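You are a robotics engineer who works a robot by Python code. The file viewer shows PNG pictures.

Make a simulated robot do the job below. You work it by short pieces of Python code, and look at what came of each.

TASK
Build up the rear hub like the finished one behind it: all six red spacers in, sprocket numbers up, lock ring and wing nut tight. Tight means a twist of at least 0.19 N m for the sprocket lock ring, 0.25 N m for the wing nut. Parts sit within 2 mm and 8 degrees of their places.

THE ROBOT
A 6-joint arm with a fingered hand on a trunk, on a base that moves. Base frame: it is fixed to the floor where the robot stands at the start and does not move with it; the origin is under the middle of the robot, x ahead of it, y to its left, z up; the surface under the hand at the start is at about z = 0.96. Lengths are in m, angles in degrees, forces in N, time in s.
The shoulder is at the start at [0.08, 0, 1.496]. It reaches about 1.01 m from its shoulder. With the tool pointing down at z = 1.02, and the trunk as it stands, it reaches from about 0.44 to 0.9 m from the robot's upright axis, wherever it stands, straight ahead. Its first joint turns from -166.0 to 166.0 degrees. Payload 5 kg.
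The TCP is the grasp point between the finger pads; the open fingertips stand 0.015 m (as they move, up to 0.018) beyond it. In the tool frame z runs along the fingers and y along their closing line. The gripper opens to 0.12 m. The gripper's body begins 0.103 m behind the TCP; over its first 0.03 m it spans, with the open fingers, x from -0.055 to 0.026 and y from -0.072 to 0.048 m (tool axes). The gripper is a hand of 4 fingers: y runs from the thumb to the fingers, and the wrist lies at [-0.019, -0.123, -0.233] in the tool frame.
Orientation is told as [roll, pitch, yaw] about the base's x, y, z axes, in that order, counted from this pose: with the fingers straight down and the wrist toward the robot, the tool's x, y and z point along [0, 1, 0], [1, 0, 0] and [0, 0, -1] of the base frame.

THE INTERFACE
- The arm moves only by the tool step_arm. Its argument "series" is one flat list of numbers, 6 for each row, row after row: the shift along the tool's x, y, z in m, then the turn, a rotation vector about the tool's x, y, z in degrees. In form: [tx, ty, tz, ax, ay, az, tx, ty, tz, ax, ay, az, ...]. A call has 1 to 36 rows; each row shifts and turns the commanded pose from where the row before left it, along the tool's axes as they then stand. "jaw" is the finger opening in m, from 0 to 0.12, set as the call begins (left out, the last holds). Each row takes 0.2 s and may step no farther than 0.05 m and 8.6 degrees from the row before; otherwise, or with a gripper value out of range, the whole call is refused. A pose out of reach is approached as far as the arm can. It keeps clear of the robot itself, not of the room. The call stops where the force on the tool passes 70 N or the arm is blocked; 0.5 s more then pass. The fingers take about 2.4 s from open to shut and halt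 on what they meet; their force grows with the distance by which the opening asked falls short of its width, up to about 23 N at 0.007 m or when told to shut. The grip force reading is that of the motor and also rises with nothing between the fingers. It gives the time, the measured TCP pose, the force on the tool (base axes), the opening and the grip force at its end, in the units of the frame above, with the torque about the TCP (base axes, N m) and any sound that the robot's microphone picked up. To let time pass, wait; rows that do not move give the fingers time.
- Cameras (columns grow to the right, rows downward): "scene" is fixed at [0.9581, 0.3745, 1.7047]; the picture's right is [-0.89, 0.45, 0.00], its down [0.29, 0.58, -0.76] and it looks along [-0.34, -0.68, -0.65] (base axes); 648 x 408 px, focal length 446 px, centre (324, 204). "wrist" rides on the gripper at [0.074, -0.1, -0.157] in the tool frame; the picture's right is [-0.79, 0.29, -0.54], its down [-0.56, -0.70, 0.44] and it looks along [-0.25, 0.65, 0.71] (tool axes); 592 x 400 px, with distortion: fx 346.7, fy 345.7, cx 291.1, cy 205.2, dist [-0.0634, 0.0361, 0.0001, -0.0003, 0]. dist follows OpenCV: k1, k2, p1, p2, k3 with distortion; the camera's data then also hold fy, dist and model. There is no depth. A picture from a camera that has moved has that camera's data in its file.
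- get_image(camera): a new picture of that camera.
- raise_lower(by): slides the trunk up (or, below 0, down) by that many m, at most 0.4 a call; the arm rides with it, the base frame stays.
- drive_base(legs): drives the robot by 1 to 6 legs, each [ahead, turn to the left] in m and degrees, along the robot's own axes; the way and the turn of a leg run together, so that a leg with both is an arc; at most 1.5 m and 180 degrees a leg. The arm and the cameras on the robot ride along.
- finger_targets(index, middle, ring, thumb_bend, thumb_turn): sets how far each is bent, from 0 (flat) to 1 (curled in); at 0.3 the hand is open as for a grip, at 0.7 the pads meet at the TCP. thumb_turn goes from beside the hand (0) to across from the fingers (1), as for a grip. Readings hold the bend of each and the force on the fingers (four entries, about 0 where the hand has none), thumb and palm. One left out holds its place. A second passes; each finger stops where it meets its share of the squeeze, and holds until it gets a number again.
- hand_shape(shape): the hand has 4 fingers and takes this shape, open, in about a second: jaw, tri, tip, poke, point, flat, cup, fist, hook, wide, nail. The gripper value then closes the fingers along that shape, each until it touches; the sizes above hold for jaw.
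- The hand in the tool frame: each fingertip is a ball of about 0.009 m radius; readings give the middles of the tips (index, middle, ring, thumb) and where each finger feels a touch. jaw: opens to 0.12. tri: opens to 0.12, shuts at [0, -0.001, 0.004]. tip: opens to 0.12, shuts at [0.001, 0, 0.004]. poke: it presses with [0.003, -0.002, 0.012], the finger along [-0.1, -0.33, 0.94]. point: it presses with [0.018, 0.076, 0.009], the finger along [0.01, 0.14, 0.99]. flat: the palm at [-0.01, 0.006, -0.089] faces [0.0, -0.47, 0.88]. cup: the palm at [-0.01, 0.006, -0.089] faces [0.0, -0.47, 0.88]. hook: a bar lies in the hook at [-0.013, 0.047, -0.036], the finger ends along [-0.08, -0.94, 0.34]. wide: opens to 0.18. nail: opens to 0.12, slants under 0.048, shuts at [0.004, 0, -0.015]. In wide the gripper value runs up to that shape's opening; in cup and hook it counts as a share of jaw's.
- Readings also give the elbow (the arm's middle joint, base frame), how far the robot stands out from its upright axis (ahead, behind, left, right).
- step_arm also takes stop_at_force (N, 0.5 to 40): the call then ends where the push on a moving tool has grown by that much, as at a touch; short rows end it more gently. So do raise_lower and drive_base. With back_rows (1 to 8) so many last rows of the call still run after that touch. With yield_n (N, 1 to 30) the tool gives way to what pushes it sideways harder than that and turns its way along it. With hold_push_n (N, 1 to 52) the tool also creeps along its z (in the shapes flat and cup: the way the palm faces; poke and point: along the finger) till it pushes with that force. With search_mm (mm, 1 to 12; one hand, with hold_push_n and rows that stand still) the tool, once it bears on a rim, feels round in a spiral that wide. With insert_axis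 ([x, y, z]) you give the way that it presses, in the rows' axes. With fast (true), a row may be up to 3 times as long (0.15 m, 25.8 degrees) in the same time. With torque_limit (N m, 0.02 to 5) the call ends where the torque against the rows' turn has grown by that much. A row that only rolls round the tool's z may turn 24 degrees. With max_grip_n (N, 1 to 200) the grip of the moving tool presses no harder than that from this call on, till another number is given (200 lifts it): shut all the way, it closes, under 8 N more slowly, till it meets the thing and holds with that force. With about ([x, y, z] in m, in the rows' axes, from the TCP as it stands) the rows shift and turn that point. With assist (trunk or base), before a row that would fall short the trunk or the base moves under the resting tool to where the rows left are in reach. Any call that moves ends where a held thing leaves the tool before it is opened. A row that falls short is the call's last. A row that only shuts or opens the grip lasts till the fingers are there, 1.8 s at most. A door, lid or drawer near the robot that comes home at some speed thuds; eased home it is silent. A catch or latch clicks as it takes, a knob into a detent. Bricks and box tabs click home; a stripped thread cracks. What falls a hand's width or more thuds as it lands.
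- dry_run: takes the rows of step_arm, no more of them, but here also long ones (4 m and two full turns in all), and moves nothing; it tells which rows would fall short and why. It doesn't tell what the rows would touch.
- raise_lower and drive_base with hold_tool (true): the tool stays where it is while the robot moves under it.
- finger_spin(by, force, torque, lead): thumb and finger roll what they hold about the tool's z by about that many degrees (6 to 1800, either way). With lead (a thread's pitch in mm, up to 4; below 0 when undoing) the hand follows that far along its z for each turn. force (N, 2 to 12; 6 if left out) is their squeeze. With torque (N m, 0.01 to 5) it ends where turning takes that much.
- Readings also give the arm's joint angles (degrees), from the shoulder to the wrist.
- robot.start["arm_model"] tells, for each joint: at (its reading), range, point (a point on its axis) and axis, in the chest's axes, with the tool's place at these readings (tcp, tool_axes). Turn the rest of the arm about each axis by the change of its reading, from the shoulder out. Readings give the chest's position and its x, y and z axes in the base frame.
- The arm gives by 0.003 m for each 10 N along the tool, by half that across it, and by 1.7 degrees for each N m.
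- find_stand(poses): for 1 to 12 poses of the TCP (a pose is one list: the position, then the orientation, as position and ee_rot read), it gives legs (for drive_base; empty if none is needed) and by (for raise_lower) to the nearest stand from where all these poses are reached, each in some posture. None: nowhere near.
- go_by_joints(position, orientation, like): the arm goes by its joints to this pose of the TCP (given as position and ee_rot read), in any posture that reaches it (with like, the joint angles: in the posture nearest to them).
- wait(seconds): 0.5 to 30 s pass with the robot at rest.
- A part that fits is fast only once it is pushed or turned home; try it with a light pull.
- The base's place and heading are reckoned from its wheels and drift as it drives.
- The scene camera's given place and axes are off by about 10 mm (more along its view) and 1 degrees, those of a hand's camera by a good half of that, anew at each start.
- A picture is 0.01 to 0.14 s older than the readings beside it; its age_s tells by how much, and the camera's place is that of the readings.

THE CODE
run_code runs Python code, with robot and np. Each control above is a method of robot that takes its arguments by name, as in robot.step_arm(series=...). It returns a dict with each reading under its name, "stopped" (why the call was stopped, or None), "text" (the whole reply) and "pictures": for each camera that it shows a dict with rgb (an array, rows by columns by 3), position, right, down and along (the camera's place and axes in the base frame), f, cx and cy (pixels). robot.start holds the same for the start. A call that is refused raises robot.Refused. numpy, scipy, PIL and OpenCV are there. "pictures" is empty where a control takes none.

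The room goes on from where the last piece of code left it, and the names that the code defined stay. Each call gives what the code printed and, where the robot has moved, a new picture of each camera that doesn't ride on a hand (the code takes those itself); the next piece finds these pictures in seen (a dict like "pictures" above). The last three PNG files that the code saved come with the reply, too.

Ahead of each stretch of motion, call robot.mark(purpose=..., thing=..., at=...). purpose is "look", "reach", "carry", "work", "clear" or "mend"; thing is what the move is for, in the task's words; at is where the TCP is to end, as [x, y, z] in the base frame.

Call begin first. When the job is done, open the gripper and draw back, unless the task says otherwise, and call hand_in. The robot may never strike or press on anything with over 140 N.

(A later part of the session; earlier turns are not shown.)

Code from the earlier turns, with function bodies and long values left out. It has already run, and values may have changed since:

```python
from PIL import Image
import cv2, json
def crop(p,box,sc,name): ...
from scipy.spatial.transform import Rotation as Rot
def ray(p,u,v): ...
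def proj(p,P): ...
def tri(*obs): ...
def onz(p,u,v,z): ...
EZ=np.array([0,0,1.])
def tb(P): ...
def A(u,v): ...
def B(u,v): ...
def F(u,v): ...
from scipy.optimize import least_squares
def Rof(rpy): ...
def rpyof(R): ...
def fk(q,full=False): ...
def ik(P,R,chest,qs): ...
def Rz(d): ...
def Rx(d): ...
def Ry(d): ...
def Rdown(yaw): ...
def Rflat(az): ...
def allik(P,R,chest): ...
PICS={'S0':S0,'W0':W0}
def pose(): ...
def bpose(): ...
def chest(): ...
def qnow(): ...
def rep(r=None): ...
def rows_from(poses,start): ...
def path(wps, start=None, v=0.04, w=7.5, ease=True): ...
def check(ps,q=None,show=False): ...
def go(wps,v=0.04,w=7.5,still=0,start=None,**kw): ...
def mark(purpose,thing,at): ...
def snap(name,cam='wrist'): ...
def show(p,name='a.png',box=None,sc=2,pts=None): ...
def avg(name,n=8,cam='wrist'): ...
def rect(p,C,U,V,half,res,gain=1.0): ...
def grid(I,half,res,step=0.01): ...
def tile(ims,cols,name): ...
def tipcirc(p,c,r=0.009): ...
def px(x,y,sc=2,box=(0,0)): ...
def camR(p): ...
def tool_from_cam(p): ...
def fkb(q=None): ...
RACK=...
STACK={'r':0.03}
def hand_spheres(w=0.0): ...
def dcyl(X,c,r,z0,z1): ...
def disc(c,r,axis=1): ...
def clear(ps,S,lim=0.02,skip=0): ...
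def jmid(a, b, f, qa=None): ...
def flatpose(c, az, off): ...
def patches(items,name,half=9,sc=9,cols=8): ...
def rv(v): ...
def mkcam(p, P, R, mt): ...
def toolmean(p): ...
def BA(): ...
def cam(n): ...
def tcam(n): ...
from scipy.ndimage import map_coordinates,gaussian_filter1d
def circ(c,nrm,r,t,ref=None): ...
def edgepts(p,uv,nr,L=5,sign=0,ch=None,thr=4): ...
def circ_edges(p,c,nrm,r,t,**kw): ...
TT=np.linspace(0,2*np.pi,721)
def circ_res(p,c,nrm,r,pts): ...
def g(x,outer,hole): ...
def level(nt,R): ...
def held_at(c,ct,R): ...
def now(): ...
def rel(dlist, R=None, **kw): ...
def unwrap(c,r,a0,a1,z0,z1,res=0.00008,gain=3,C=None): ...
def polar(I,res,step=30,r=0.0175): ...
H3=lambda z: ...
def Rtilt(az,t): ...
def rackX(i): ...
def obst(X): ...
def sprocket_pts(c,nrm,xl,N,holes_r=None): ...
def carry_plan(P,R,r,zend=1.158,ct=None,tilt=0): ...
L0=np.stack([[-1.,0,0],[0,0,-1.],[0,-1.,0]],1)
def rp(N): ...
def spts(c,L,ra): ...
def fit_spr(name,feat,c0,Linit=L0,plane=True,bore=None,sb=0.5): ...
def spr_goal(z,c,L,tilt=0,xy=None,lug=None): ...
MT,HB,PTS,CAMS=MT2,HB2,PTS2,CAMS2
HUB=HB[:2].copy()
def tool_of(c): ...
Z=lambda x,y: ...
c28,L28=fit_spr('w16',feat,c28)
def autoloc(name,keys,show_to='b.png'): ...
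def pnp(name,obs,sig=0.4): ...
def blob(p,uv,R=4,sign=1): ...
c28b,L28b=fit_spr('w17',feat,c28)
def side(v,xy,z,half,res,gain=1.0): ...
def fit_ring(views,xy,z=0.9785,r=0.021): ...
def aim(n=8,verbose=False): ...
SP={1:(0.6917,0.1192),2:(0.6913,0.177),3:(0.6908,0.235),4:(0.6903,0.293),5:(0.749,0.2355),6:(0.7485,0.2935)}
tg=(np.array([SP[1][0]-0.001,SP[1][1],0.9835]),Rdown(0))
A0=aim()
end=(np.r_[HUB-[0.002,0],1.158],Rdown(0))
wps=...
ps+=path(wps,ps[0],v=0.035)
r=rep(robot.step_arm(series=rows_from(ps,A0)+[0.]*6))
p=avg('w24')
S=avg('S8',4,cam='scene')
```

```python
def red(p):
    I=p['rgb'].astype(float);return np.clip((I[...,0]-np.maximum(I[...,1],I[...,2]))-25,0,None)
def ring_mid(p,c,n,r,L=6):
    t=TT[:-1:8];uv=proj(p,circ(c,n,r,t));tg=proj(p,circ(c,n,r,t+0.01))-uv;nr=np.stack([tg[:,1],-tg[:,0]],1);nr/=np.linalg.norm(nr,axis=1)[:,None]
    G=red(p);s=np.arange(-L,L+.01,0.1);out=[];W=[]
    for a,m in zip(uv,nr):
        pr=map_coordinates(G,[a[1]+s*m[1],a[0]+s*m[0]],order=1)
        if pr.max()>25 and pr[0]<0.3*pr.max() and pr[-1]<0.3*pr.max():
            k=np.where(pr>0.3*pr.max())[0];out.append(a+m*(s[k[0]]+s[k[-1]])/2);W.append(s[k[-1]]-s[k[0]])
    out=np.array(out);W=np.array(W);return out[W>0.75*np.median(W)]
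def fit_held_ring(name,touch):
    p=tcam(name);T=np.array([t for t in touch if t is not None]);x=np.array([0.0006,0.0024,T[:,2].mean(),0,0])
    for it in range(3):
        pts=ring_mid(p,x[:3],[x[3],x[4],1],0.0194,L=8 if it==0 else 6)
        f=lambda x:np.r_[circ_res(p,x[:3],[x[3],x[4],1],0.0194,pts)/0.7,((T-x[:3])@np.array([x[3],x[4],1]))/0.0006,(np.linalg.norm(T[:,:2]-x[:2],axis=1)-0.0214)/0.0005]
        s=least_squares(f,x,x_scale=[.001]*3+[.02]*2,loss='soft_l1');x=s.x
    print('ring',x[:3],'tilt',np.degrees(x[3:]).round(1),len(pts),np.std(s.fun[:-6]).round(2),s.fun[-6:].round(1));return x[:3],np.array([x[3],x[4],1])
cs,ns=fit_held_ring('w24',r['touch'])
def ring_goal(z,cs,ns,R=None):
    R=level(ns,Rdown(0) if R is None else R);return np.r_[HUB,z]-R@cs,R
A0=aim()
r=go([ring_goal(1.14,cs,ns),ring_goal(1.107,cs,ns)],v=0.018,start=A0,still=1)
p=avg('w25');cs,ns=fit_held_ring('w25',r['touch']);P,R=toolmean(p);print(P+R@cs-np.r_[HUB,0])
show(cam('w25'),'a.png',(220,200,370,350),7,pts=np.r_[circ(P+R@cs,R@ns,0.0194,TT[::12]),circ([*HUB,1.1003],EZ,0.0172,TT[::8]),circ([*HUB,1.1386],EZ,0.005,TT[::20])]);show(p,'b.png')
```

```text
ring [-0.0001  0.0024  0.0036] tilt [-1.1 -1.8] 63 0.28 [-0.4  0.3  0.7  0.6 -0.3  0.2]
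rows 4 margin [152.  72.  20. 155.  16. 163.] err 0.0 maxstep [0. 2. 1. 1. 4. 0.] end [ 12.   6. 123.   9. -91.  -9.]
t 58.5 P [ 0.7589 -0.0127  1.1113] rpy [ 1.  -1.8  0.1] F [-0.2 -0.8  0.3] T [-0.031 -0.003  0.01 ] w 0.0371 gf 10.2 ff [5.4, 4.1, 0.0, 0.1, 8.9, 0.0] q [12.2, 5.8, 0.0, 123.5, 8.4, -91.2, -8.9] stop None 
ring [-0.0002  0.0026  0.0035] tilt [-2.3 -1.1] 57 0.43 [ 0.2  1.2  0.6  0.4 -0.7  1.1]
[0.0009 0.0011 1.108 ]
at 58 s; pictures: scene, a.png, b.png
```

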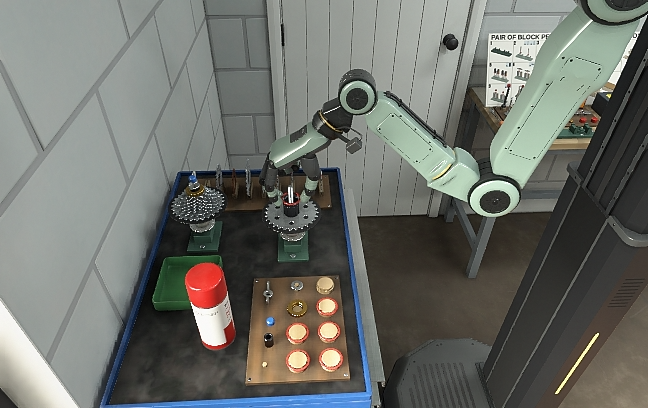

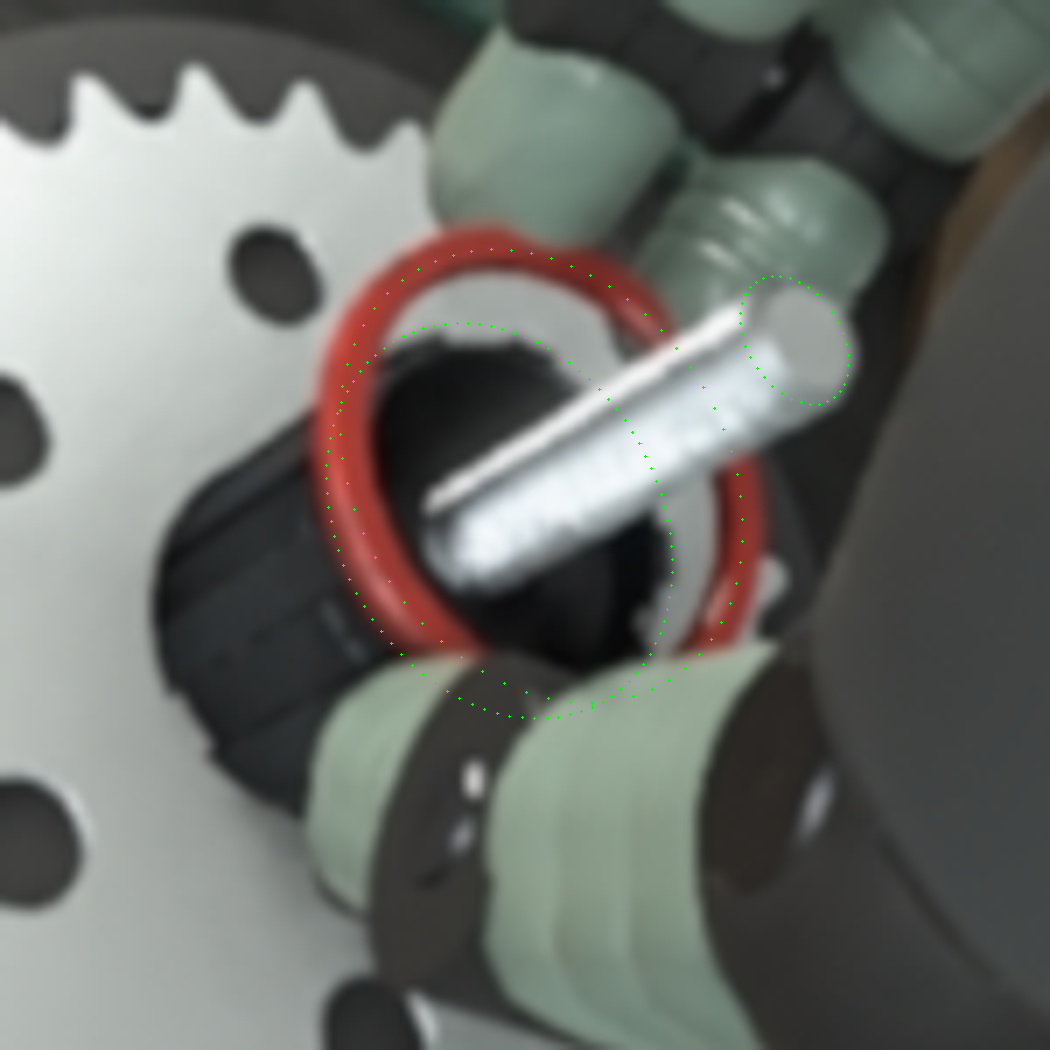

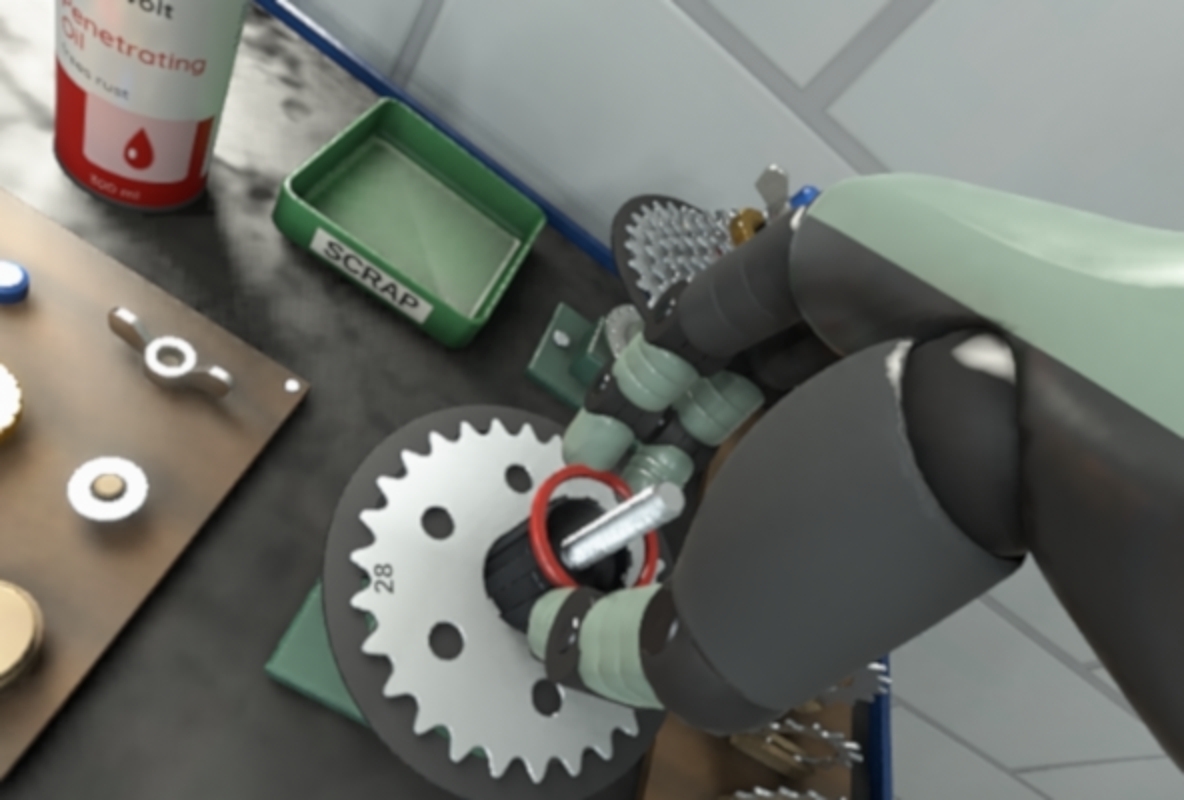

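```python
ZB=1.1003
obs=autoloc('w25',['bFR','refL']);obs['axle']=px(803,345,7,(220,200))
P,R=pnp('w25',obs);off=P+R@cs-np.r_[HUB,0];print(off)
r=rel([[-off[0],-off[1],-0.002],[0,0,-0.002],[0,0,-0.003],[0,0,-0.003],[0,0,-0.005]]+[[0,0,-0.005]]*3+[[0,0,-0.002]],R,stop_at_force=3)
p=avg('w26',4);show(p,'a.png',(220,200,370,350),7);print(r['fingertips'],r.get('touch'))
```

```text
pnp ['bFR', 'refL', 'axle'] [-0.1  0.6 -0.2 -0.8  3.  -0.4] [-1.3  0.5  0.7  2.1 -0.  -1.1]
[0.0008 0.0017 1.1078]
t 60.8 P [ 0.7582 -0.0156  1.0847] rpy [ 1.  -1.6  0.1] F [2.1 0.  1.7] T [ 0.033  0.025 -0.01 ] w 0.0342 gf 9.9 ff [5.6, 4.8, 0.0, 0.0, 10.1, 0.1] q [12.5, 3.8, 0.0, 120.6, 8.6, -86.6, -9.9] stop stopped in row 9: the force on the tool changed by as much as was asked; the commanded pose now lies on the row's line, as far along as the tool got 
[[0.0116, 0.0289, 0.0053], [-0.011, 0.0279, 0.006], [-0.0332, -0.0051, -0.0774], [0.0003, -0.0261, 0.0047]] [[0.0092, 0.0216, 0.005], [-0.0075, 0.0224, 0.0053], None, [0.0005, -0.0211, 0.006]]
at 61 s; pictures: scene, a.png
```

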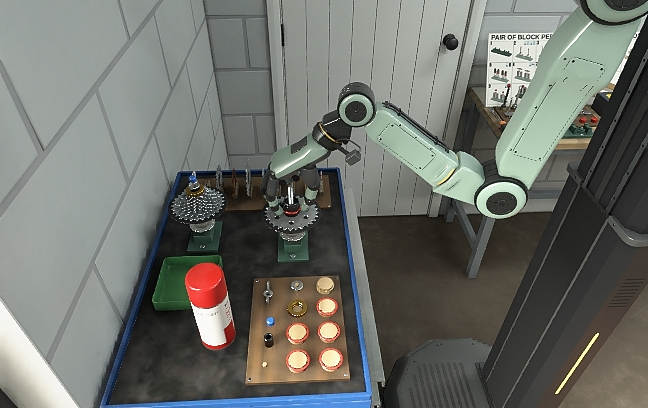

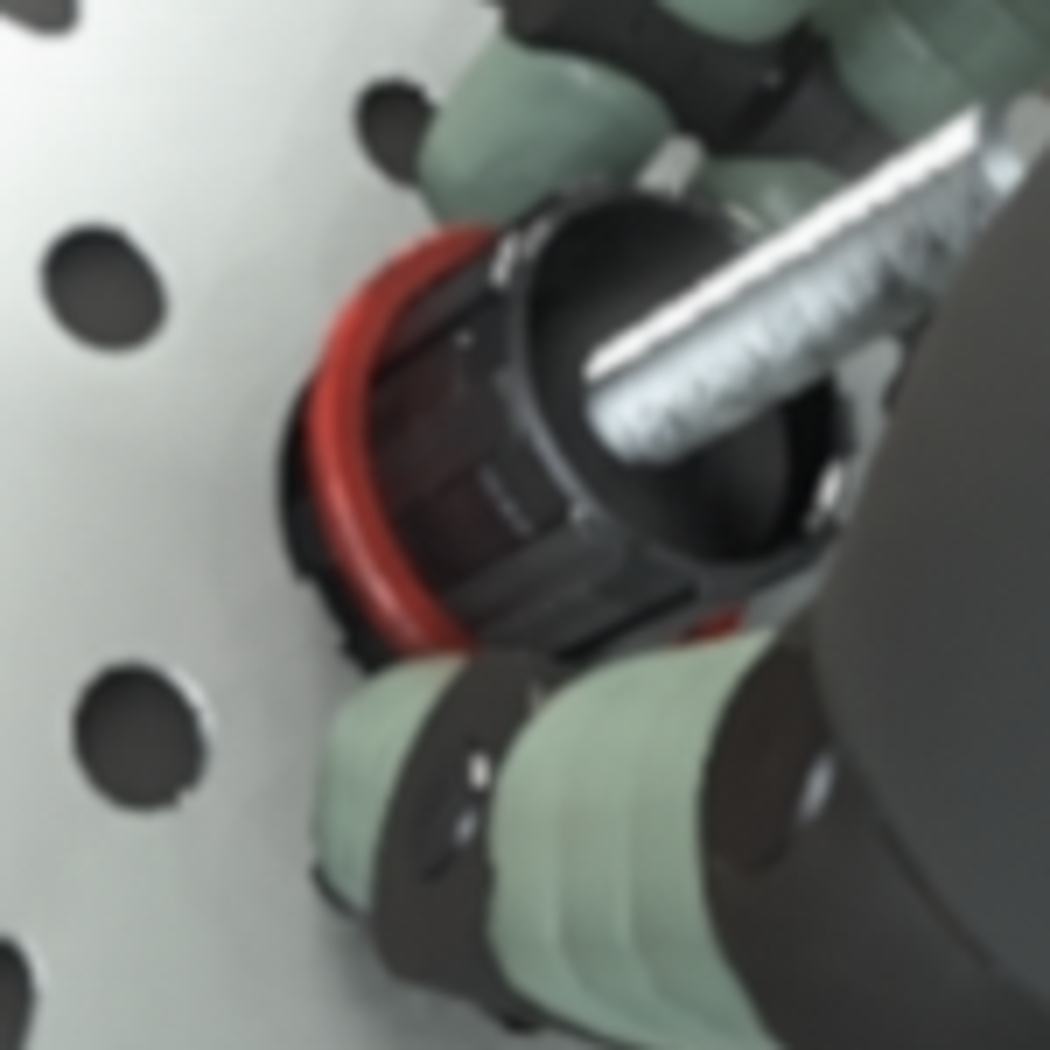

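```python
mark('clear','red spacer',np.r_[HUB,1.16])
r=rel([[0,0,0],[0,0,0.004],[0,0,0.016],[0,0,0.026],[0,0,0.026]],jaw=0.048,max_grip_n=200)
p=avg('w27',4);show(p,'a.png',(100,190,330,400),5)
A0=aim()
end=(np.array([0.876,-0.2135,1.093]),Rdown(0))
wps=[([0.785,-0.07,1.168],Rdown(0)),([0.85,-0.18,1.14],Rdown(0)),end]
ps=path(wps,A0,v=0.04);clear(ps,hand_spheres(0.04),0.03)
mark('reach','24-tooth sprocket',[0.876,-0.2135,1.06])
r=go(wps,v=0.04,start=A0,jaw=0.018,still=1)
p=avg('w28',4);P,R=toolmean(p);print(P-end[0])
C24=np.array([0.8755,-0.2137,1.0175])
show(cam('w28'),'b.png',(130,230,350,400),6,pts=sprocket_pts(C24,[-1,0,0],[0,-1,0],24,0.032))
```

```text
t 63.1 P [ 0.7571 -0.0141  1.1516] rpy [ 0.9 -1.9  0.1] F [ 0.4 -0.  -0.1] T [ 0.003 -0.031  0.02 ] w 0.0492 gf 0.0 ff [0.0, 0.1, 0.0, 0.1, 0.1, 0.0] q [12.3, 9.3, 0.0, 127.4, 8.5, -98.5, -7.8] stop None 
clear {'hub': (0.0216, 0), 's5': (0.0242, 7)}
rows 8 margin [134.  78.  22. 147.  13. 145.] err 0.0 maxstep [3. 4. 7. 2. 6. 3.] end [ 30.  29.  86.  17. -82. -27.]
t 65.3 P [ 0.8763 -0.2132  1.0929] rpy [ 0.2 -0.1 -0. ] F [-0.5 -0.2 -0.1] T [-0.027 -0.012  0.   ] w 0.0179 gf 0.1 ff [0.0, 0.0, 0.1, 0.0, 0.1, 0.0] q [29.6, 28.9, 0.0, 85.8, 17.7, -81.9, -27.0] stop None 
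[ 0.0005  0.0001 -0.0002]
at 65 s; pictures: scene, a.png, b.png
```

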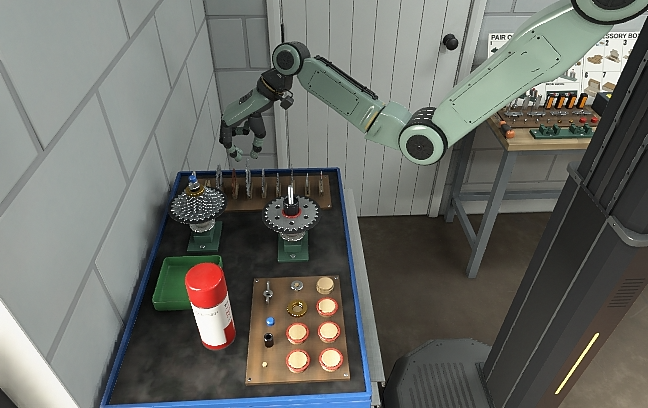

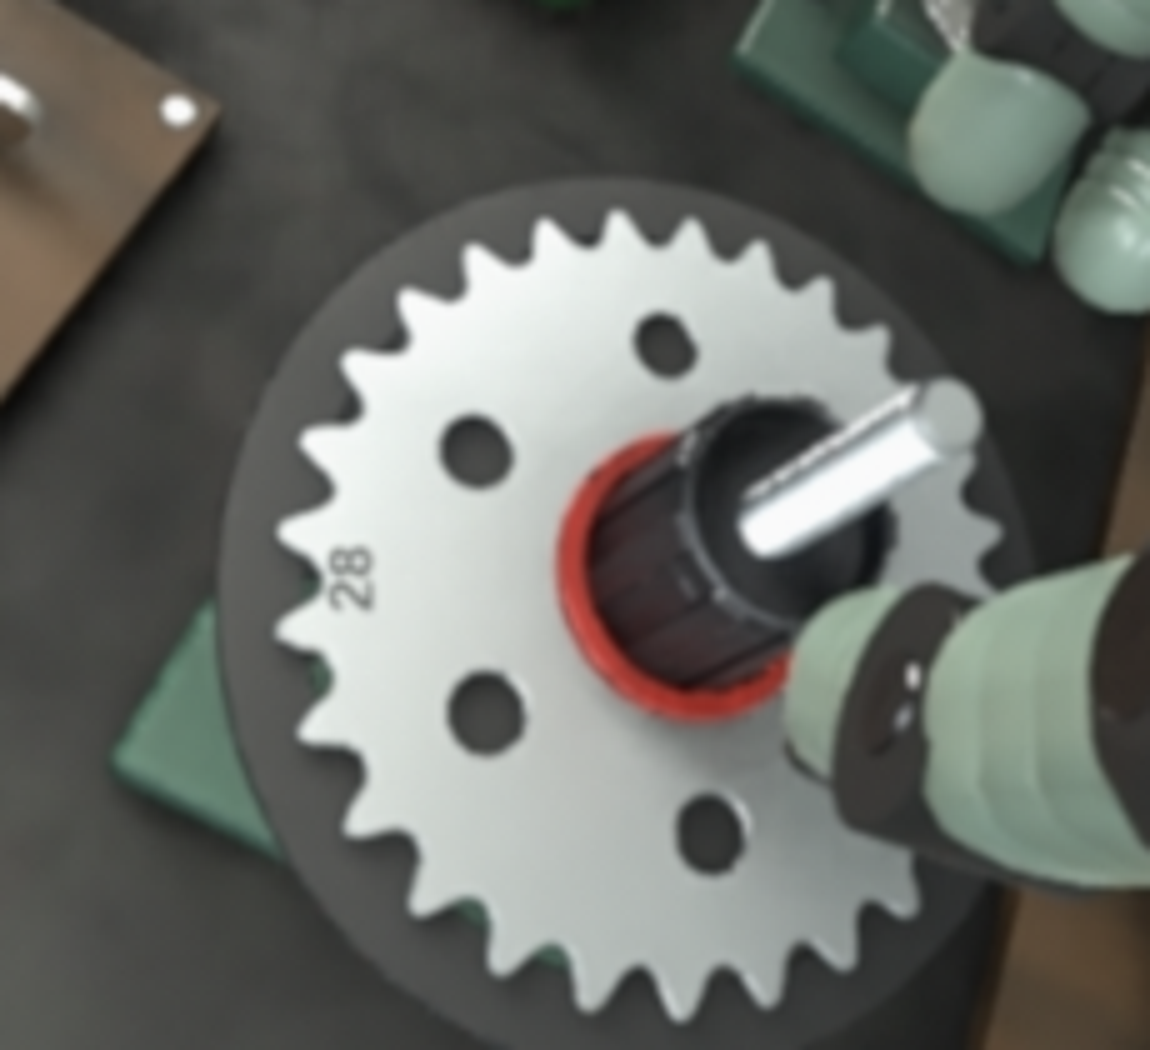

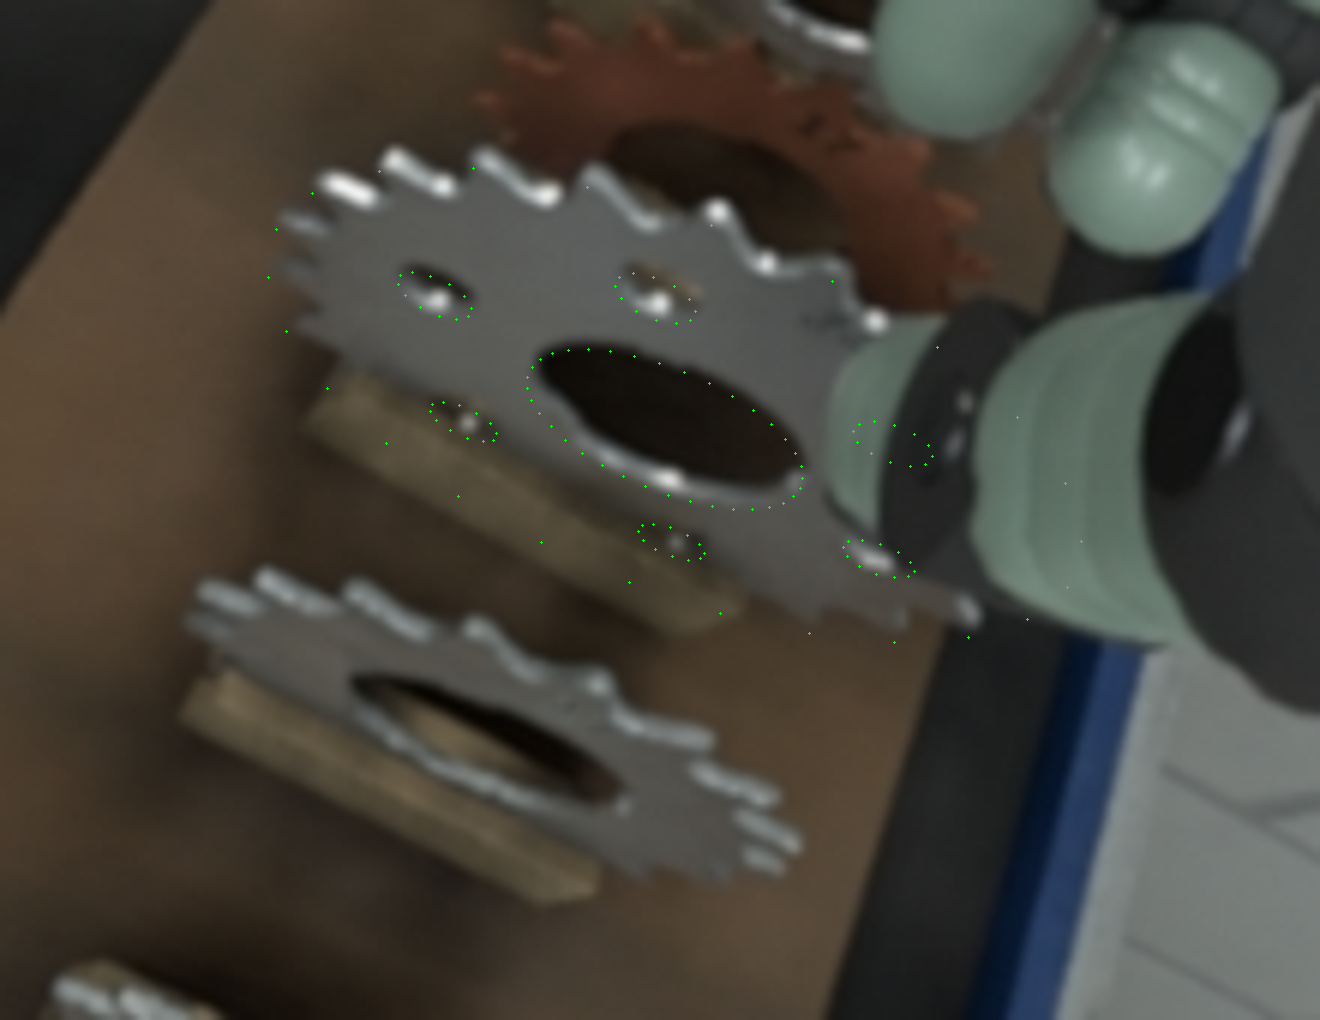

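```python
A0=aim()
r=go([([0.878,-0.2137,1.0605],Rdown(0))],v=0.013,start=A0)
r=rep(robot.step_arm(series=[0.]*6,jaw=0.0));print(r['fingertips'],r.get('touch'))
p=avg('w29',4);del RACK[5]
obs=autoloc('w27',['bFR','refL']);obs['axle']=px(948,415,5,(100,190));pnp('w27',obs)
def polar_img(c,C,z,r0,r1,a0,a1,res=0.00008,gain=1.0):
    rr=np.arange(r1,r0,-res);an=np.radians(np.arange(a0,a1,np.degrees(res/r1)))
    X=np.stack(np.broadcast_arrays(C[0]+rr[:,None]*np.cos(an),C[1]+rr[:,None]*np.sin(an),z),-1);uv=proj(c,X.reshape(-1,3)).reshape(len(rr),len(an),2).astype(np.float32)
    return cv2.remap(c['rgb'],uv[...,0],uv[...,1],cv2.INTER_CUBIC),rr,an
Z=lambda x,y:px(x,y,5,(100,190))
H=np.array([onz(cam('w27'),*Z(*a),1.0655) for a in [(665,347),(476,451),(486,713),(711,834)]]);print(H[:,:2]-HUB,np.linalg.norm(H[:,:2]-HUB,axis=1))
x=least_squares(lambda x:np.linalg.norm(H[:,:2]-x[:2],axis=1)-x[2],[*HUB,0.036]).x;print(x,x[:2]-HUB,np.degrees(np.arctan2(*(H[:,:2]-x[:2]).T[::-1])))
I,rr,an=polar_img(cam('w27'),x[:2],1.0655,0.048,0.063,30,130,0.00008)
G=I.mean(2);edge=[rr[np.argmax(G[:,k]>(G[-1,k]+G[0,k])/2)] for k in range(len(an))]
ph=(np.degrees(an)-30.5)/(360/28)%1
for b in np.arange(0,1,0.05): print(round(b,2),round((np.median(np.array(edge)[(ph>=b)&(ph<b+0.05)])-rp(28))*1000,2),end=' | ')
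Image.fromarray(I).save('a.png')
```

```text
rows 4 margin [134.  94.  62. 146.  34. 144.] err 0.0 maxstep [0. 0. 1. 0. 2. 0.] end [ 29.  28.  82.  18. -77. -28.]
t 66.4 P [ 0.879  -0.2139  1.0596] rpy [ 0.2 -0.1 -0. ] F [-0.2 -1.  -1.1] T [-0.018 -0.008 -0.02 ] w 0.0179 gf 0.0 ff [0.0, 0.1, 0.1, 0.0, 0.0, 0.1] q [29.5, 27.9, 0.0, 81.9, 17.9, -77.2, -28.4] stop None 
t 67.7 P [ 0.8792 -0.2143  1.0594] rpy [ 0.1 -0.1 -0. ] F [-0.2 -0.4 -0.1] T [ 0.003 -0.031  0.   ] w 0.0002 gf 23.0 ff [8.2, 7.5, 0.0, 0.0, 15.7, 0.0] q [29.5, 27.9, 0.0, 81.9, 17.9, -77.1, -28.4] stop None 
[[0.0109, 0.0083, 0.0054], [-0.0115, 0.0077, 0.0046], [-0.0329, -0.0074, -0.0683], [-0.0005, -0.0077, 0.0033]] [[0.0112, 0.0025, 0.0052], [-0.0107, 0.0024, 0.004], None, [0.0004, 0.0002, 0.004]]
pnp ['bFR', 'refL', 'axle'] [ 0.6  1.   0.4  0.4  1.  -0.2] [-1.5 -0.4  0.6  1.3  0.3 -1. ]
[[ 0.0317  0.0174]
 [ 0.0005  0.0357]
 [-0.0312  0.0176]
 [-0.0312 -0.0189]] [0.0361 0.0357 0.0358 0.0365]
[ 0.7614 -0.0146  0.0363] [ 0.0002 -0.0006] [  29.6904   89.3979  149.843  -149.7339]
0.0 -3.15 | 0.05 -2.83 | 0.1 -2.19 | 0.15 -1.15 | 0.2 0.13 | 0.25 1.25 | 0.3 2.13 | 0.35 2.61 | 0.4 2.69 | 0.45 2.53 | 0.5 2.13 | 0.55 1.33 | 0.6 0.21 | 0.65 -1.23 | 0.7 -2.27 | 0.75 -2.83 | 0.8 -3.15 | 0.85 -3.39 | 0.9 -3.59 | 0.95 -3.39 |
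at 68 s; pictures: scene, a.png
```

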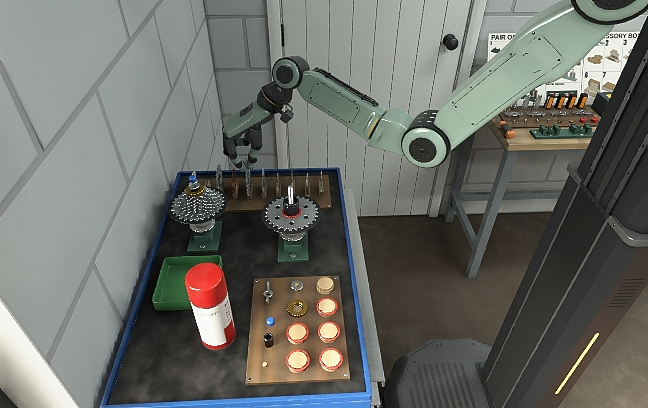

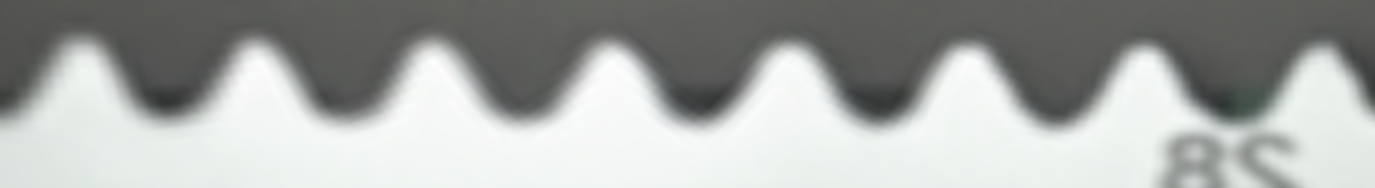

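```python
PU=np.arange(0,0.51,0.05);PR=np.array([2.7,2.58,2.13,1.3,0.17,-1.19,-2.23,-2.83,-3.15,-3.39,-3.59])/1000
HR={28:(0.0362,0.0050),24:(0.0322,0.0046),21:(0.0292,0.0040),19:(0.0272,0.0036)}
def outline(N,k=14):
    # closed curves in the sprocket's plane: (points, sign of the outward normal of the metal)
    t=np.arange(N*k)/k;u=np.abs(t%1-0.5);r=rp(N)+np.interp(u,PU,PR);a=t*2*np.pi/N
    C=[np.stack([r*np.cos(a),r*np.sin(a)],1)]
    a=-np.radians(np.arange(0,360,5.));r=np.where(np.abs((np.degrees(a)+60)%120-60)<9,0.0166,0.0176);C.append(np.stack([r*np.cos(a),r*np.sin(a)],1))
    if N in HR:
        a=-np.radians(np.arange(0,360,24.))
        for j in range(6): C.append(HR[N][0]*np.array([np.cos(j*np.pi/3),np.sin(j*np.pi/3)])+HR[N][1]*np.stack([np.cos(a),np.sin(a)],1))
    Pn=np.concatenate(C);T=np.concatenate([np.roll(c,-1,0)-np.roll(c,1,0) for c in C]);T/=np.linalg.norm(T,axis=1)[:,None]
    return np.c_[Pn,np.zeros(len(Pn))],np.c_[T,np.zeros(len(T))]
def handmask(p):
    M=np.zeros(p['rgb'].shape[:2],np.uint8);c=mkcam(p,np.zeros(3),np.eye(3),MT);th=np.array(p['tips'][3])
    for t in np.linspace(0,1,12):
        X=th*(1-t)+np.array([0,th[1]*0.5-0.026,-0.045])*t;uv=proj(c,X)[0];cv2.circle(M,(int(uv[0]),int(uv[1])),int(346*0.0105/np.linalg.norm(X-c['position']))+2,1,-1)
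    cv2.fillPoly(M,[np.array([[340,270],[360,220],[400,180],[400,100],[592,80],[592,400],[400,340],[345,335],[325,310]])],1)
    return M
def auto_spr(name,N,c,L,camf=None,plane=True,mask=True,th=0.0018,Ls=(4,3,2,2),prior=None,out='a.png',box=None,sc=6):
    p=camf or tcam(name);X,T=outline(N);G=p['rgb'].astype(float).mean(2);M=handmask(p) if mask is True else (mask if mask is not None else np.zeros(G.shape,np.uint8))
    tips=np.array(PICS[name]['tips']);mid=(tips[3]+(tips[0]+tips[1])/2)/2;x=np.r_[c,0,0,0]
    for Lw in Ls:
        Lc=L@rv(x[3:]);Xw=x[:3]+X@Lc.T;No=np.cross(T,[0,0,1.])@Lc.T
        facing=((p['position']-Xw)*No).sum(1)>0      # the wall of this edge is seen
        uv=proj(p,Xw);tg=proj(p,Xw+1e-4*T@Lc.T)-uv;nr=np.stack([tg[:,1],-tg[:,0]],1);nr/=np.linalg.norm(nr,axis=1)[:,None]
        X2=X.copy();X2[facing,2]=-th;uv=proj(p,x[:3]+X2@Lc.T)
        s=np.arange(-Lw,Lw+.01,0.2);pr=map_coordinates(G,[uv[:,1,None]+s*nr[:,1,None],uv[:,0,None]+s*nr[:,0,None]],order=3,mode='nearest')
        gr=np.abs(gaussian_filter1d(pr,2,order=1,axis=1))*5;k=np.argmax(gr*np.exp(-(s/Lw)**2/2),1);gm=gr[np.arange(len(k)),k]
        iu=np.clip(uv.round().astype(int),0,[G.shape[1]-1,G.shape[0]-1]);ok=(gm>5)&(k>0)&(k<len(s)-1)&(M[iu[:,1],iu[:,0]]==0)&(uv[:,1]<G.shape[0]-3)&(uv[:,1]>3)&(uv[:,0]>3)
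        tgt=uv+s[k,None]*nr;wt=np.where(facing,0.4,1.0)
        def f(x):
            Lc=L@rv(x[3:]);r=(((proj(p,x[:3]+X2[ok]@Lc.T)-tgt[ok])*nr[ok]).sum(1))*wt[ok]/0.6
            e=[((x[:3]-mid)@Lc[:,2]-th/2)/0.0002] if plane else []
            if prior is not None: e=list(e)+list(prior(x[:3],Lc))
            return np.r_[r,e]
        so=least_squares(f,x,x_scale=[.001]*3+[.02]*3,loss='cauchy',f_scale=1);x=so.x
    Lc=L@rv(x[3:]);print('fit c',x[:3],'rot',np.degrees(x[3:]).round(1),'n',ok.sum(),'med',np.median(np.abs(so.fun)).round(2))
    if out:
        uv=proj(p,x[:3]+X@Lc.T);box=box or (max(0,int(uv[:,0].min())-12),max(0,int(uv[:,1].min())-12),min(592,int(uv[:,0].max())+12),min(400,int(uv[:,1].max())+25))
        show(p,out,box,sc,pts=(x[:3]+X@Lc.T)[::1])
    return x[:3],Lc
A0=aim();P,R=A0
wps=carry_plan(P,R,0.051,zend=1.156,ct=[0.0005,0.001,0.041],tilt=5)
ps=path(wps,A0,v=0.04,w=7);clear(ps,hand_spheres(),0.03,2);clear(ps,disc([0,0.001,0.041],0.051),0.03,3)
mark('carry','24-tooth sprocket',wps[-1][0]-[0,0,0.055])
r=go(wps,v=0.04,w=7,still=1,start=A0);print(r['fingertips'],r.get('touch'))
p=avg('w30');c24,L24=auto_spr('w30',24,[0.0005,0,0.0405],L0@Ry(-1.5));print(np.degrees(Rot.from_matrix(L0.T@L24).as_rotvec()))
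```

```text
clear {'hub': (0.0266, 23)}
clear {'hub': (0.019, 23)}
rows 24 margin [134.  76.  24. 113.   4.  55.] err 0.0 maxstep [4. 2. 4. 4. 6. 5.] end [ -26.   10.  112.  -51. -107. -117.]
t 73.0 P [0.7414 0.0224 1.161 ] rpy [ -1.   85.2 119.3] F [-0.3 -0.6 -0.3] T [ 0.018  0.008 -0.03 ] w 0.0002 gf 23.1 ff [12.3, 10.4, 0.0, 0.0, 21.9, 0.0] q [-25.9, 9.7, 0.0, 111.2, -51.0, -107.0, -116.5] stop None 
[[0.0101, 0.0066, 0.0055], [-0.0134, 0.0077, 0.0039], [-0.0329, -0.0047, -0.0782], [-0.0015, -0.0066, 0.0031]] [[0.0103, 0.0005, 0.0057], [-0.0124, 0.0025, 0.0031], None, [-0.0011, 0.0003, 0.0037]]
fit c [-0.0024 -0.0004  0.0438] rot [0.  2.5 0.6] n 384 med 0.38
[0.0283 0.9657 0.6303]
at 73 s; pictures: scene, a.png
```

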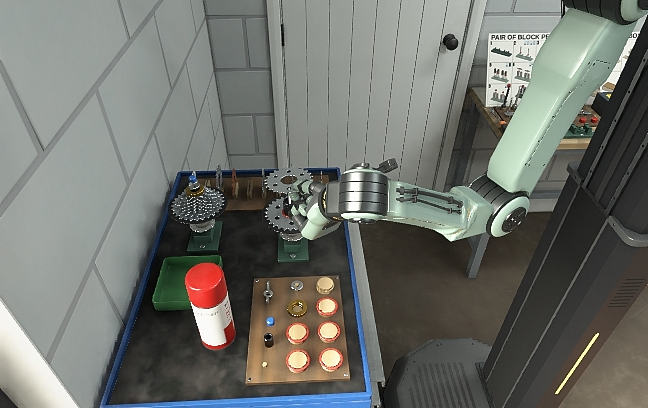

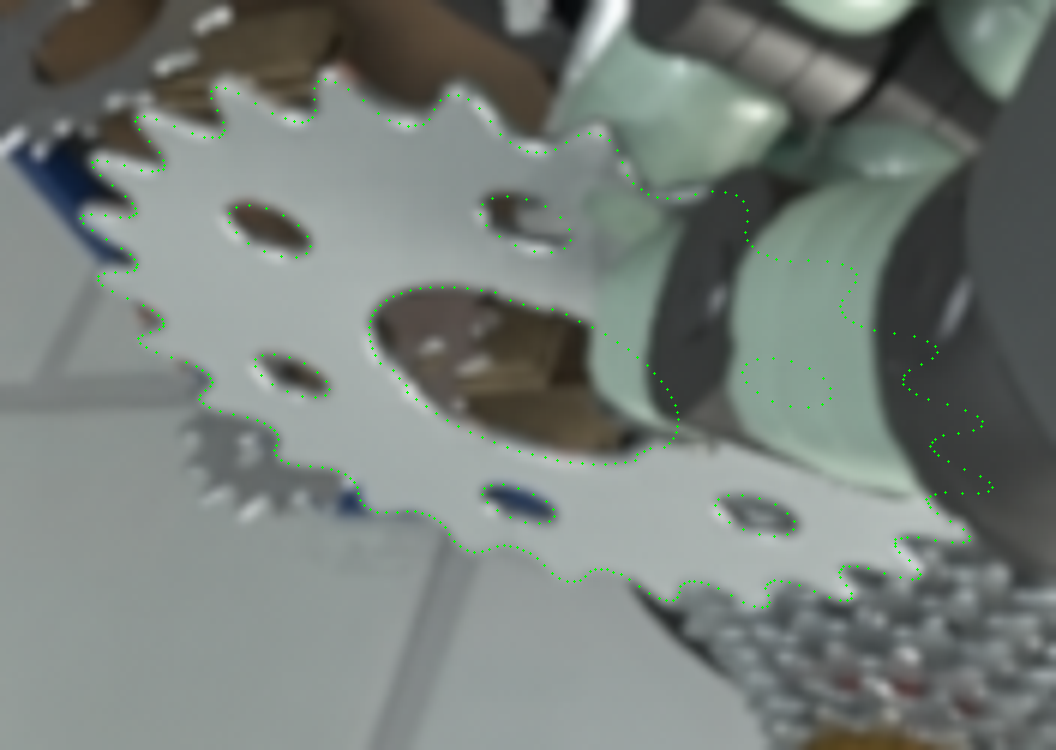

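```python
STACK['discs']=[(0.059,1.0655),(0.021,1.0686)]
LUG=30.0;FAR=np.array([np.cos(np.radians(-60)),np.sin(np.radians(-60)),0])
for z in (1.099,1.096,1.093): clear([spr_goal(z,c24,L24,7)],hand_spheres(),0.02)
A0=aim()
r=go([spr_goal(1.14,c24,L24,6),spr_goal(ZB+0.008,c24,L24,7)],v=0.016,w=4,still=1,start=A0)
p=avg('w31');c24,L24=auto_spr('w31',24,c24,L24,out=None)
def axle_fit(name,show_to=None):
    # the axle's top centre from its two side edges and its end
    c=mkcam(PICS[name],*toolmean(PICS[name]),MT);G=c['rgb'].astype(float).mean(2)
    top=proj(c,[*HUB,1.1386])[0];return top
obs=autoloc('w31',['bNR','rNL','rNR']);P,R=pnp('w31',obs);W_=R@L24
print(P+R@c24-np.r_[HUB,0],np.degrees(np.arctan2(W_[1,0],W_[0,0])),W_[:,2])
X,T=outline(24);show(cam('w31'),'a.png',(180,220,340,370),7,pts=np.r_[(P+R@c24+X@W_.T)[::2],circ([*HUB,ZB],EZ,0.0172,TT[::8]),circ([*HUB,1.1386],EZ,0.005,TT[::20]),circ([*HUB,1.125],EZ,0.005,TT[::20])])
```

```text
clear {'hub': (0.0054, 0)}
clear {'hub': (0.0027, 0)}
clear {'hub': (0.0002, 0)}
rows 4 margin [138.  74.  36. 114.   8.  57.] err 0.0 maxstep [0. 1. 2. 1. 1. 2.] end [ -25.    8.  107.  -48. -104. -110.]
t 74.4 P [0.7383 0.0227 1.1139] rpy [ -7.4  82.9 111.9] F [-0.3 -0.5 -0.9] T [0.046 0.02  0.01 ] w 0.0002 gf 23.1 ff [12.5, 10.4, 0.0, 0.0, 21.9, 0.0] q [-25.4, 7.7, 0.0, 107.0, -47.5, -103.7, -109.9] stop None 
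fit c [-0.0027 -0.0002  0.0443] rot [-0.1  0.1 -0. ] n 374 med 0.33
pnp ['bNR', 'rNL', 'rNR'] [-0.1  0.5 -0.2  0.7  0.  -1.5] [ 0.2  0.2  0.7 -0.1 -0.6 -0.6]
[-0.0003 -0.      1.1071] 29.901022067341952 [ 0.0606 -0.1056  0.9926]
at 74 s; pictures: scene, a.png
```

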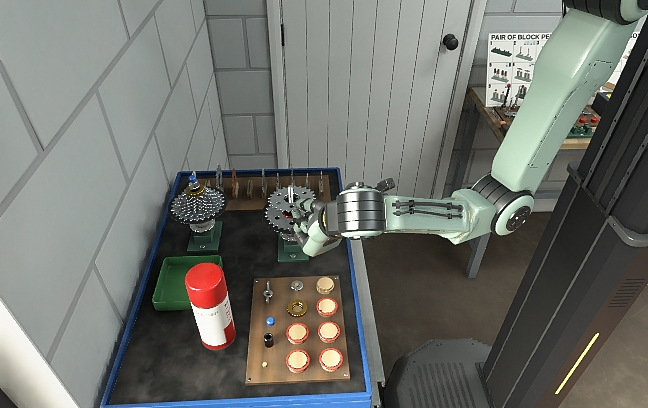

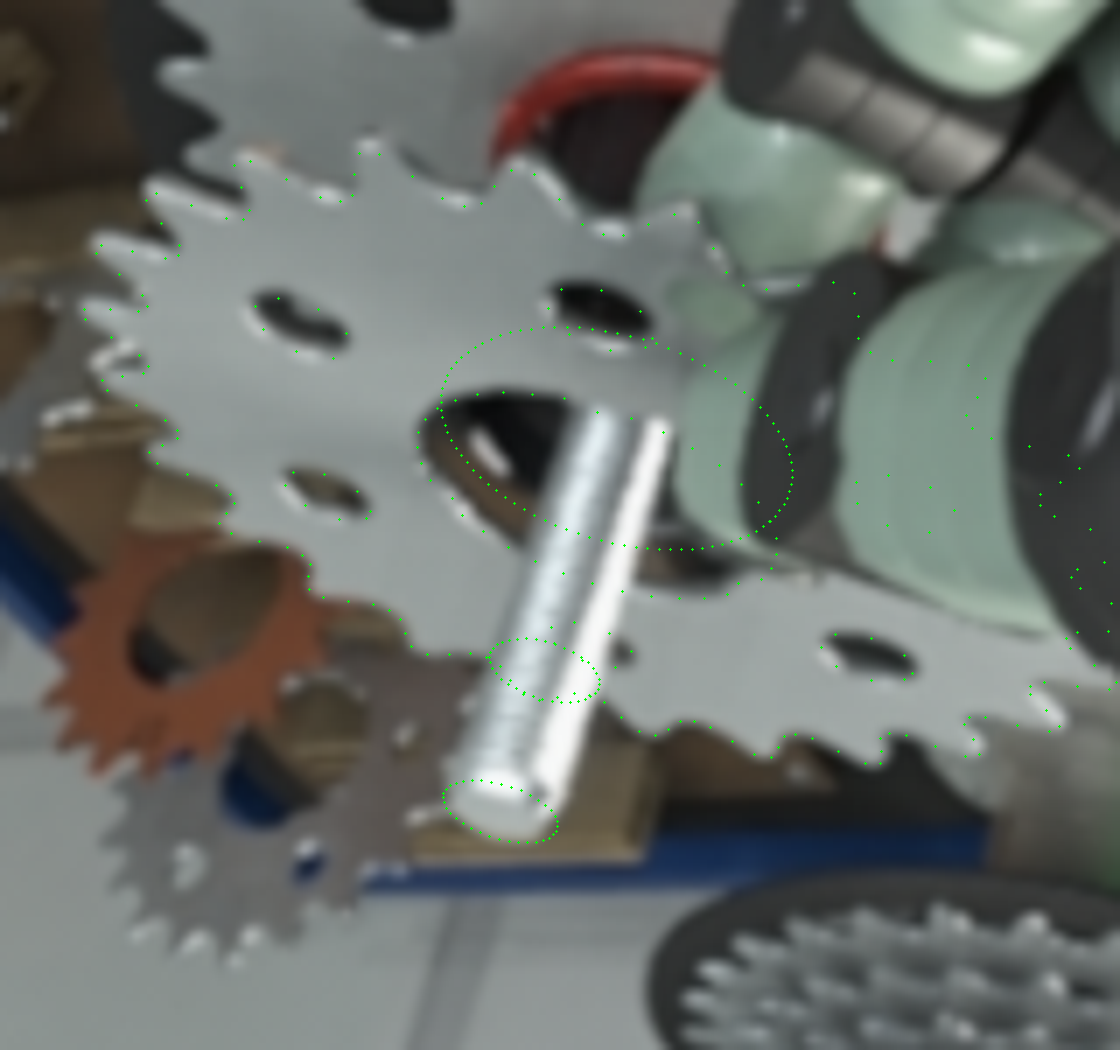

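```python
r=rel([FAR*0.0009+[0.0002,0,-0.002],[0,0,-0.002],[0,0,-0.002],-FAR*0.0005+[0,0,-0.002],[0,0,-0.002],[0,0,-0.001]],R,stop_at_force=3.5)
p=avg('w32',4);c2,L2=auto_spr('w32',24,c24,L24,Ls=(6,4,3,2));P,R=pnp('w32',autoloc('w32',['bNR','rNL','rNR']));W_=R@L2
print(P+R@c2-np.r_[HUB,0],np.degrees(np.arctan2(W_[1,0],W_[0,0])),W_[:,2])
```

```text
t 76.0 P [0.7381 0.0223 1.1032] rpy [ -7.5  83.  111.7] F [ 0.1 -0.3  1. ] T [-0.026  0.01   0.01 ] w 0.0002 gf 24.1 ff [11.8, 11.4, 0.0, 0.0, 23.0, 0.1] q [-25.4, 7.4, 0.0, 105.6, -47.3, -102.5, -108.6] stop None 
fit c [-0.0027 -0.0038  0.0439] rot [-4.7 -0.5  0. ] n 395 med 0.34
pnp ['bNR', 'rNL', 'rNR'] [ 0.5  0.3  0.2 -0.1 -0.3  0.1] [ 0.2  0.   0.3  0.5 -0.3 -0. ]
[0.0004 0.     1.101 ] 29.911183779107187 [ 0.0126 -0.0387  0.9992]
at 76 s; pictures: scene, a.png
```

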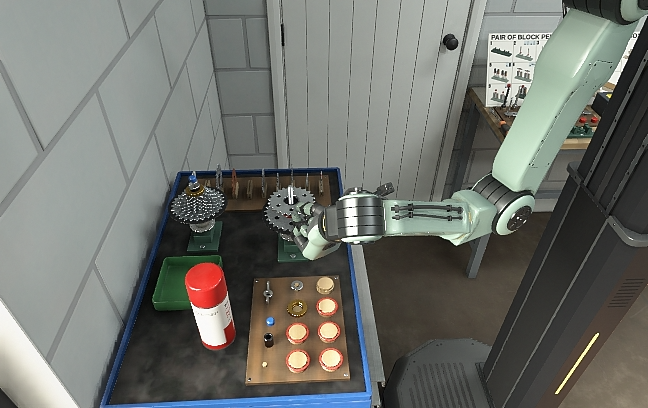

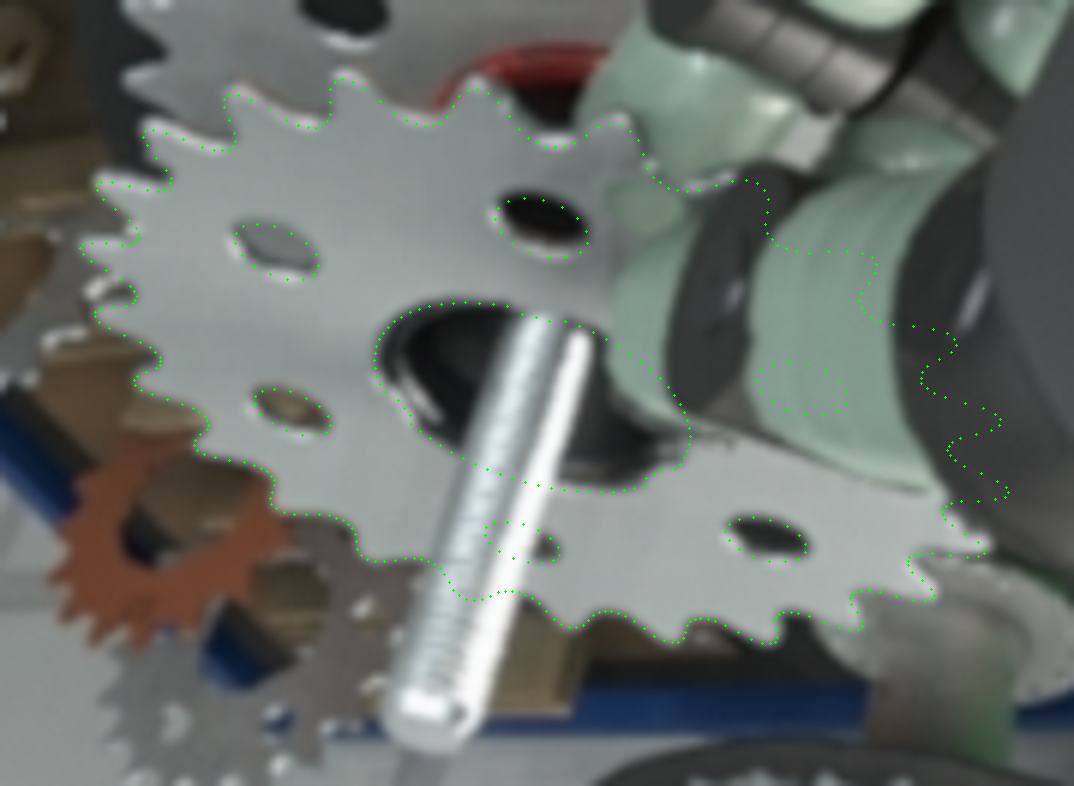

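```python
p=avg('w32');c=cam('w32')
def bore_view(name,cw,Wm,zb=ZB):
    c=cam(name);uv=proj(c,[*HUB,zb])[0];box=(int(uv[0])-36,int(uv[1])-24,int(uv[0])+36,int(uv[1])+24);q=dict(c);q['rgb']=np.clip(255*(c['rgb']/255.)**0.6,0,255).astype(np.uint8)
    show(q,'t1.png',box,14);X,T=outline(24)
    show(q,'t2.png',box,14,pts=np.r_[cw+X[24*14:24*14+72]@Wm.T,circ([*HUB,zb],EZ,0.015,TT[::4])])
    return [np.array(Image.open(f)) for f in ('t1.png','t2.png')]
tile(bore_view('w32',P+R@c2,W_),1,'a.png')
P17,R17=tool_of(CAMS['w17']);c3,L3=auto_spr('w17',28,c28b,L28b,out=None);print(P17+R17@c3-np.r_[HUB,0])
tile(bore_view('w17',P17+R17@c3,R17@L3),1,'b.png')
P18,R18=tool_of(CAMS['w18']);c3,L3=auto_spr('w18',28,c28,L28,out=None,Ls=(6,4,3,2));print(P18+R18@c3-np.r_[HUB,0],(R18@L3)[:,2])
tile(bore_view('w18',P18+R18@c3,R18@L3),1,'c.png')
```

```text
fit c [ 0.0001 -0.005   0.0518] rot [ 0.4 -0.1 -0.1] n 458 med 0.34
[ 0.0004 -0.0006  1.1011]
fit c [-0.0002 -0.0001  0.0526] rot [-1.2  0.5 -0.4] n 426 med 0.31
[ 0.0019 -0.0017  1.0958] [ 0.0422 -0.0499  0.9979]
at 76 s; pictures: t1.png, t2.png, c.png
```

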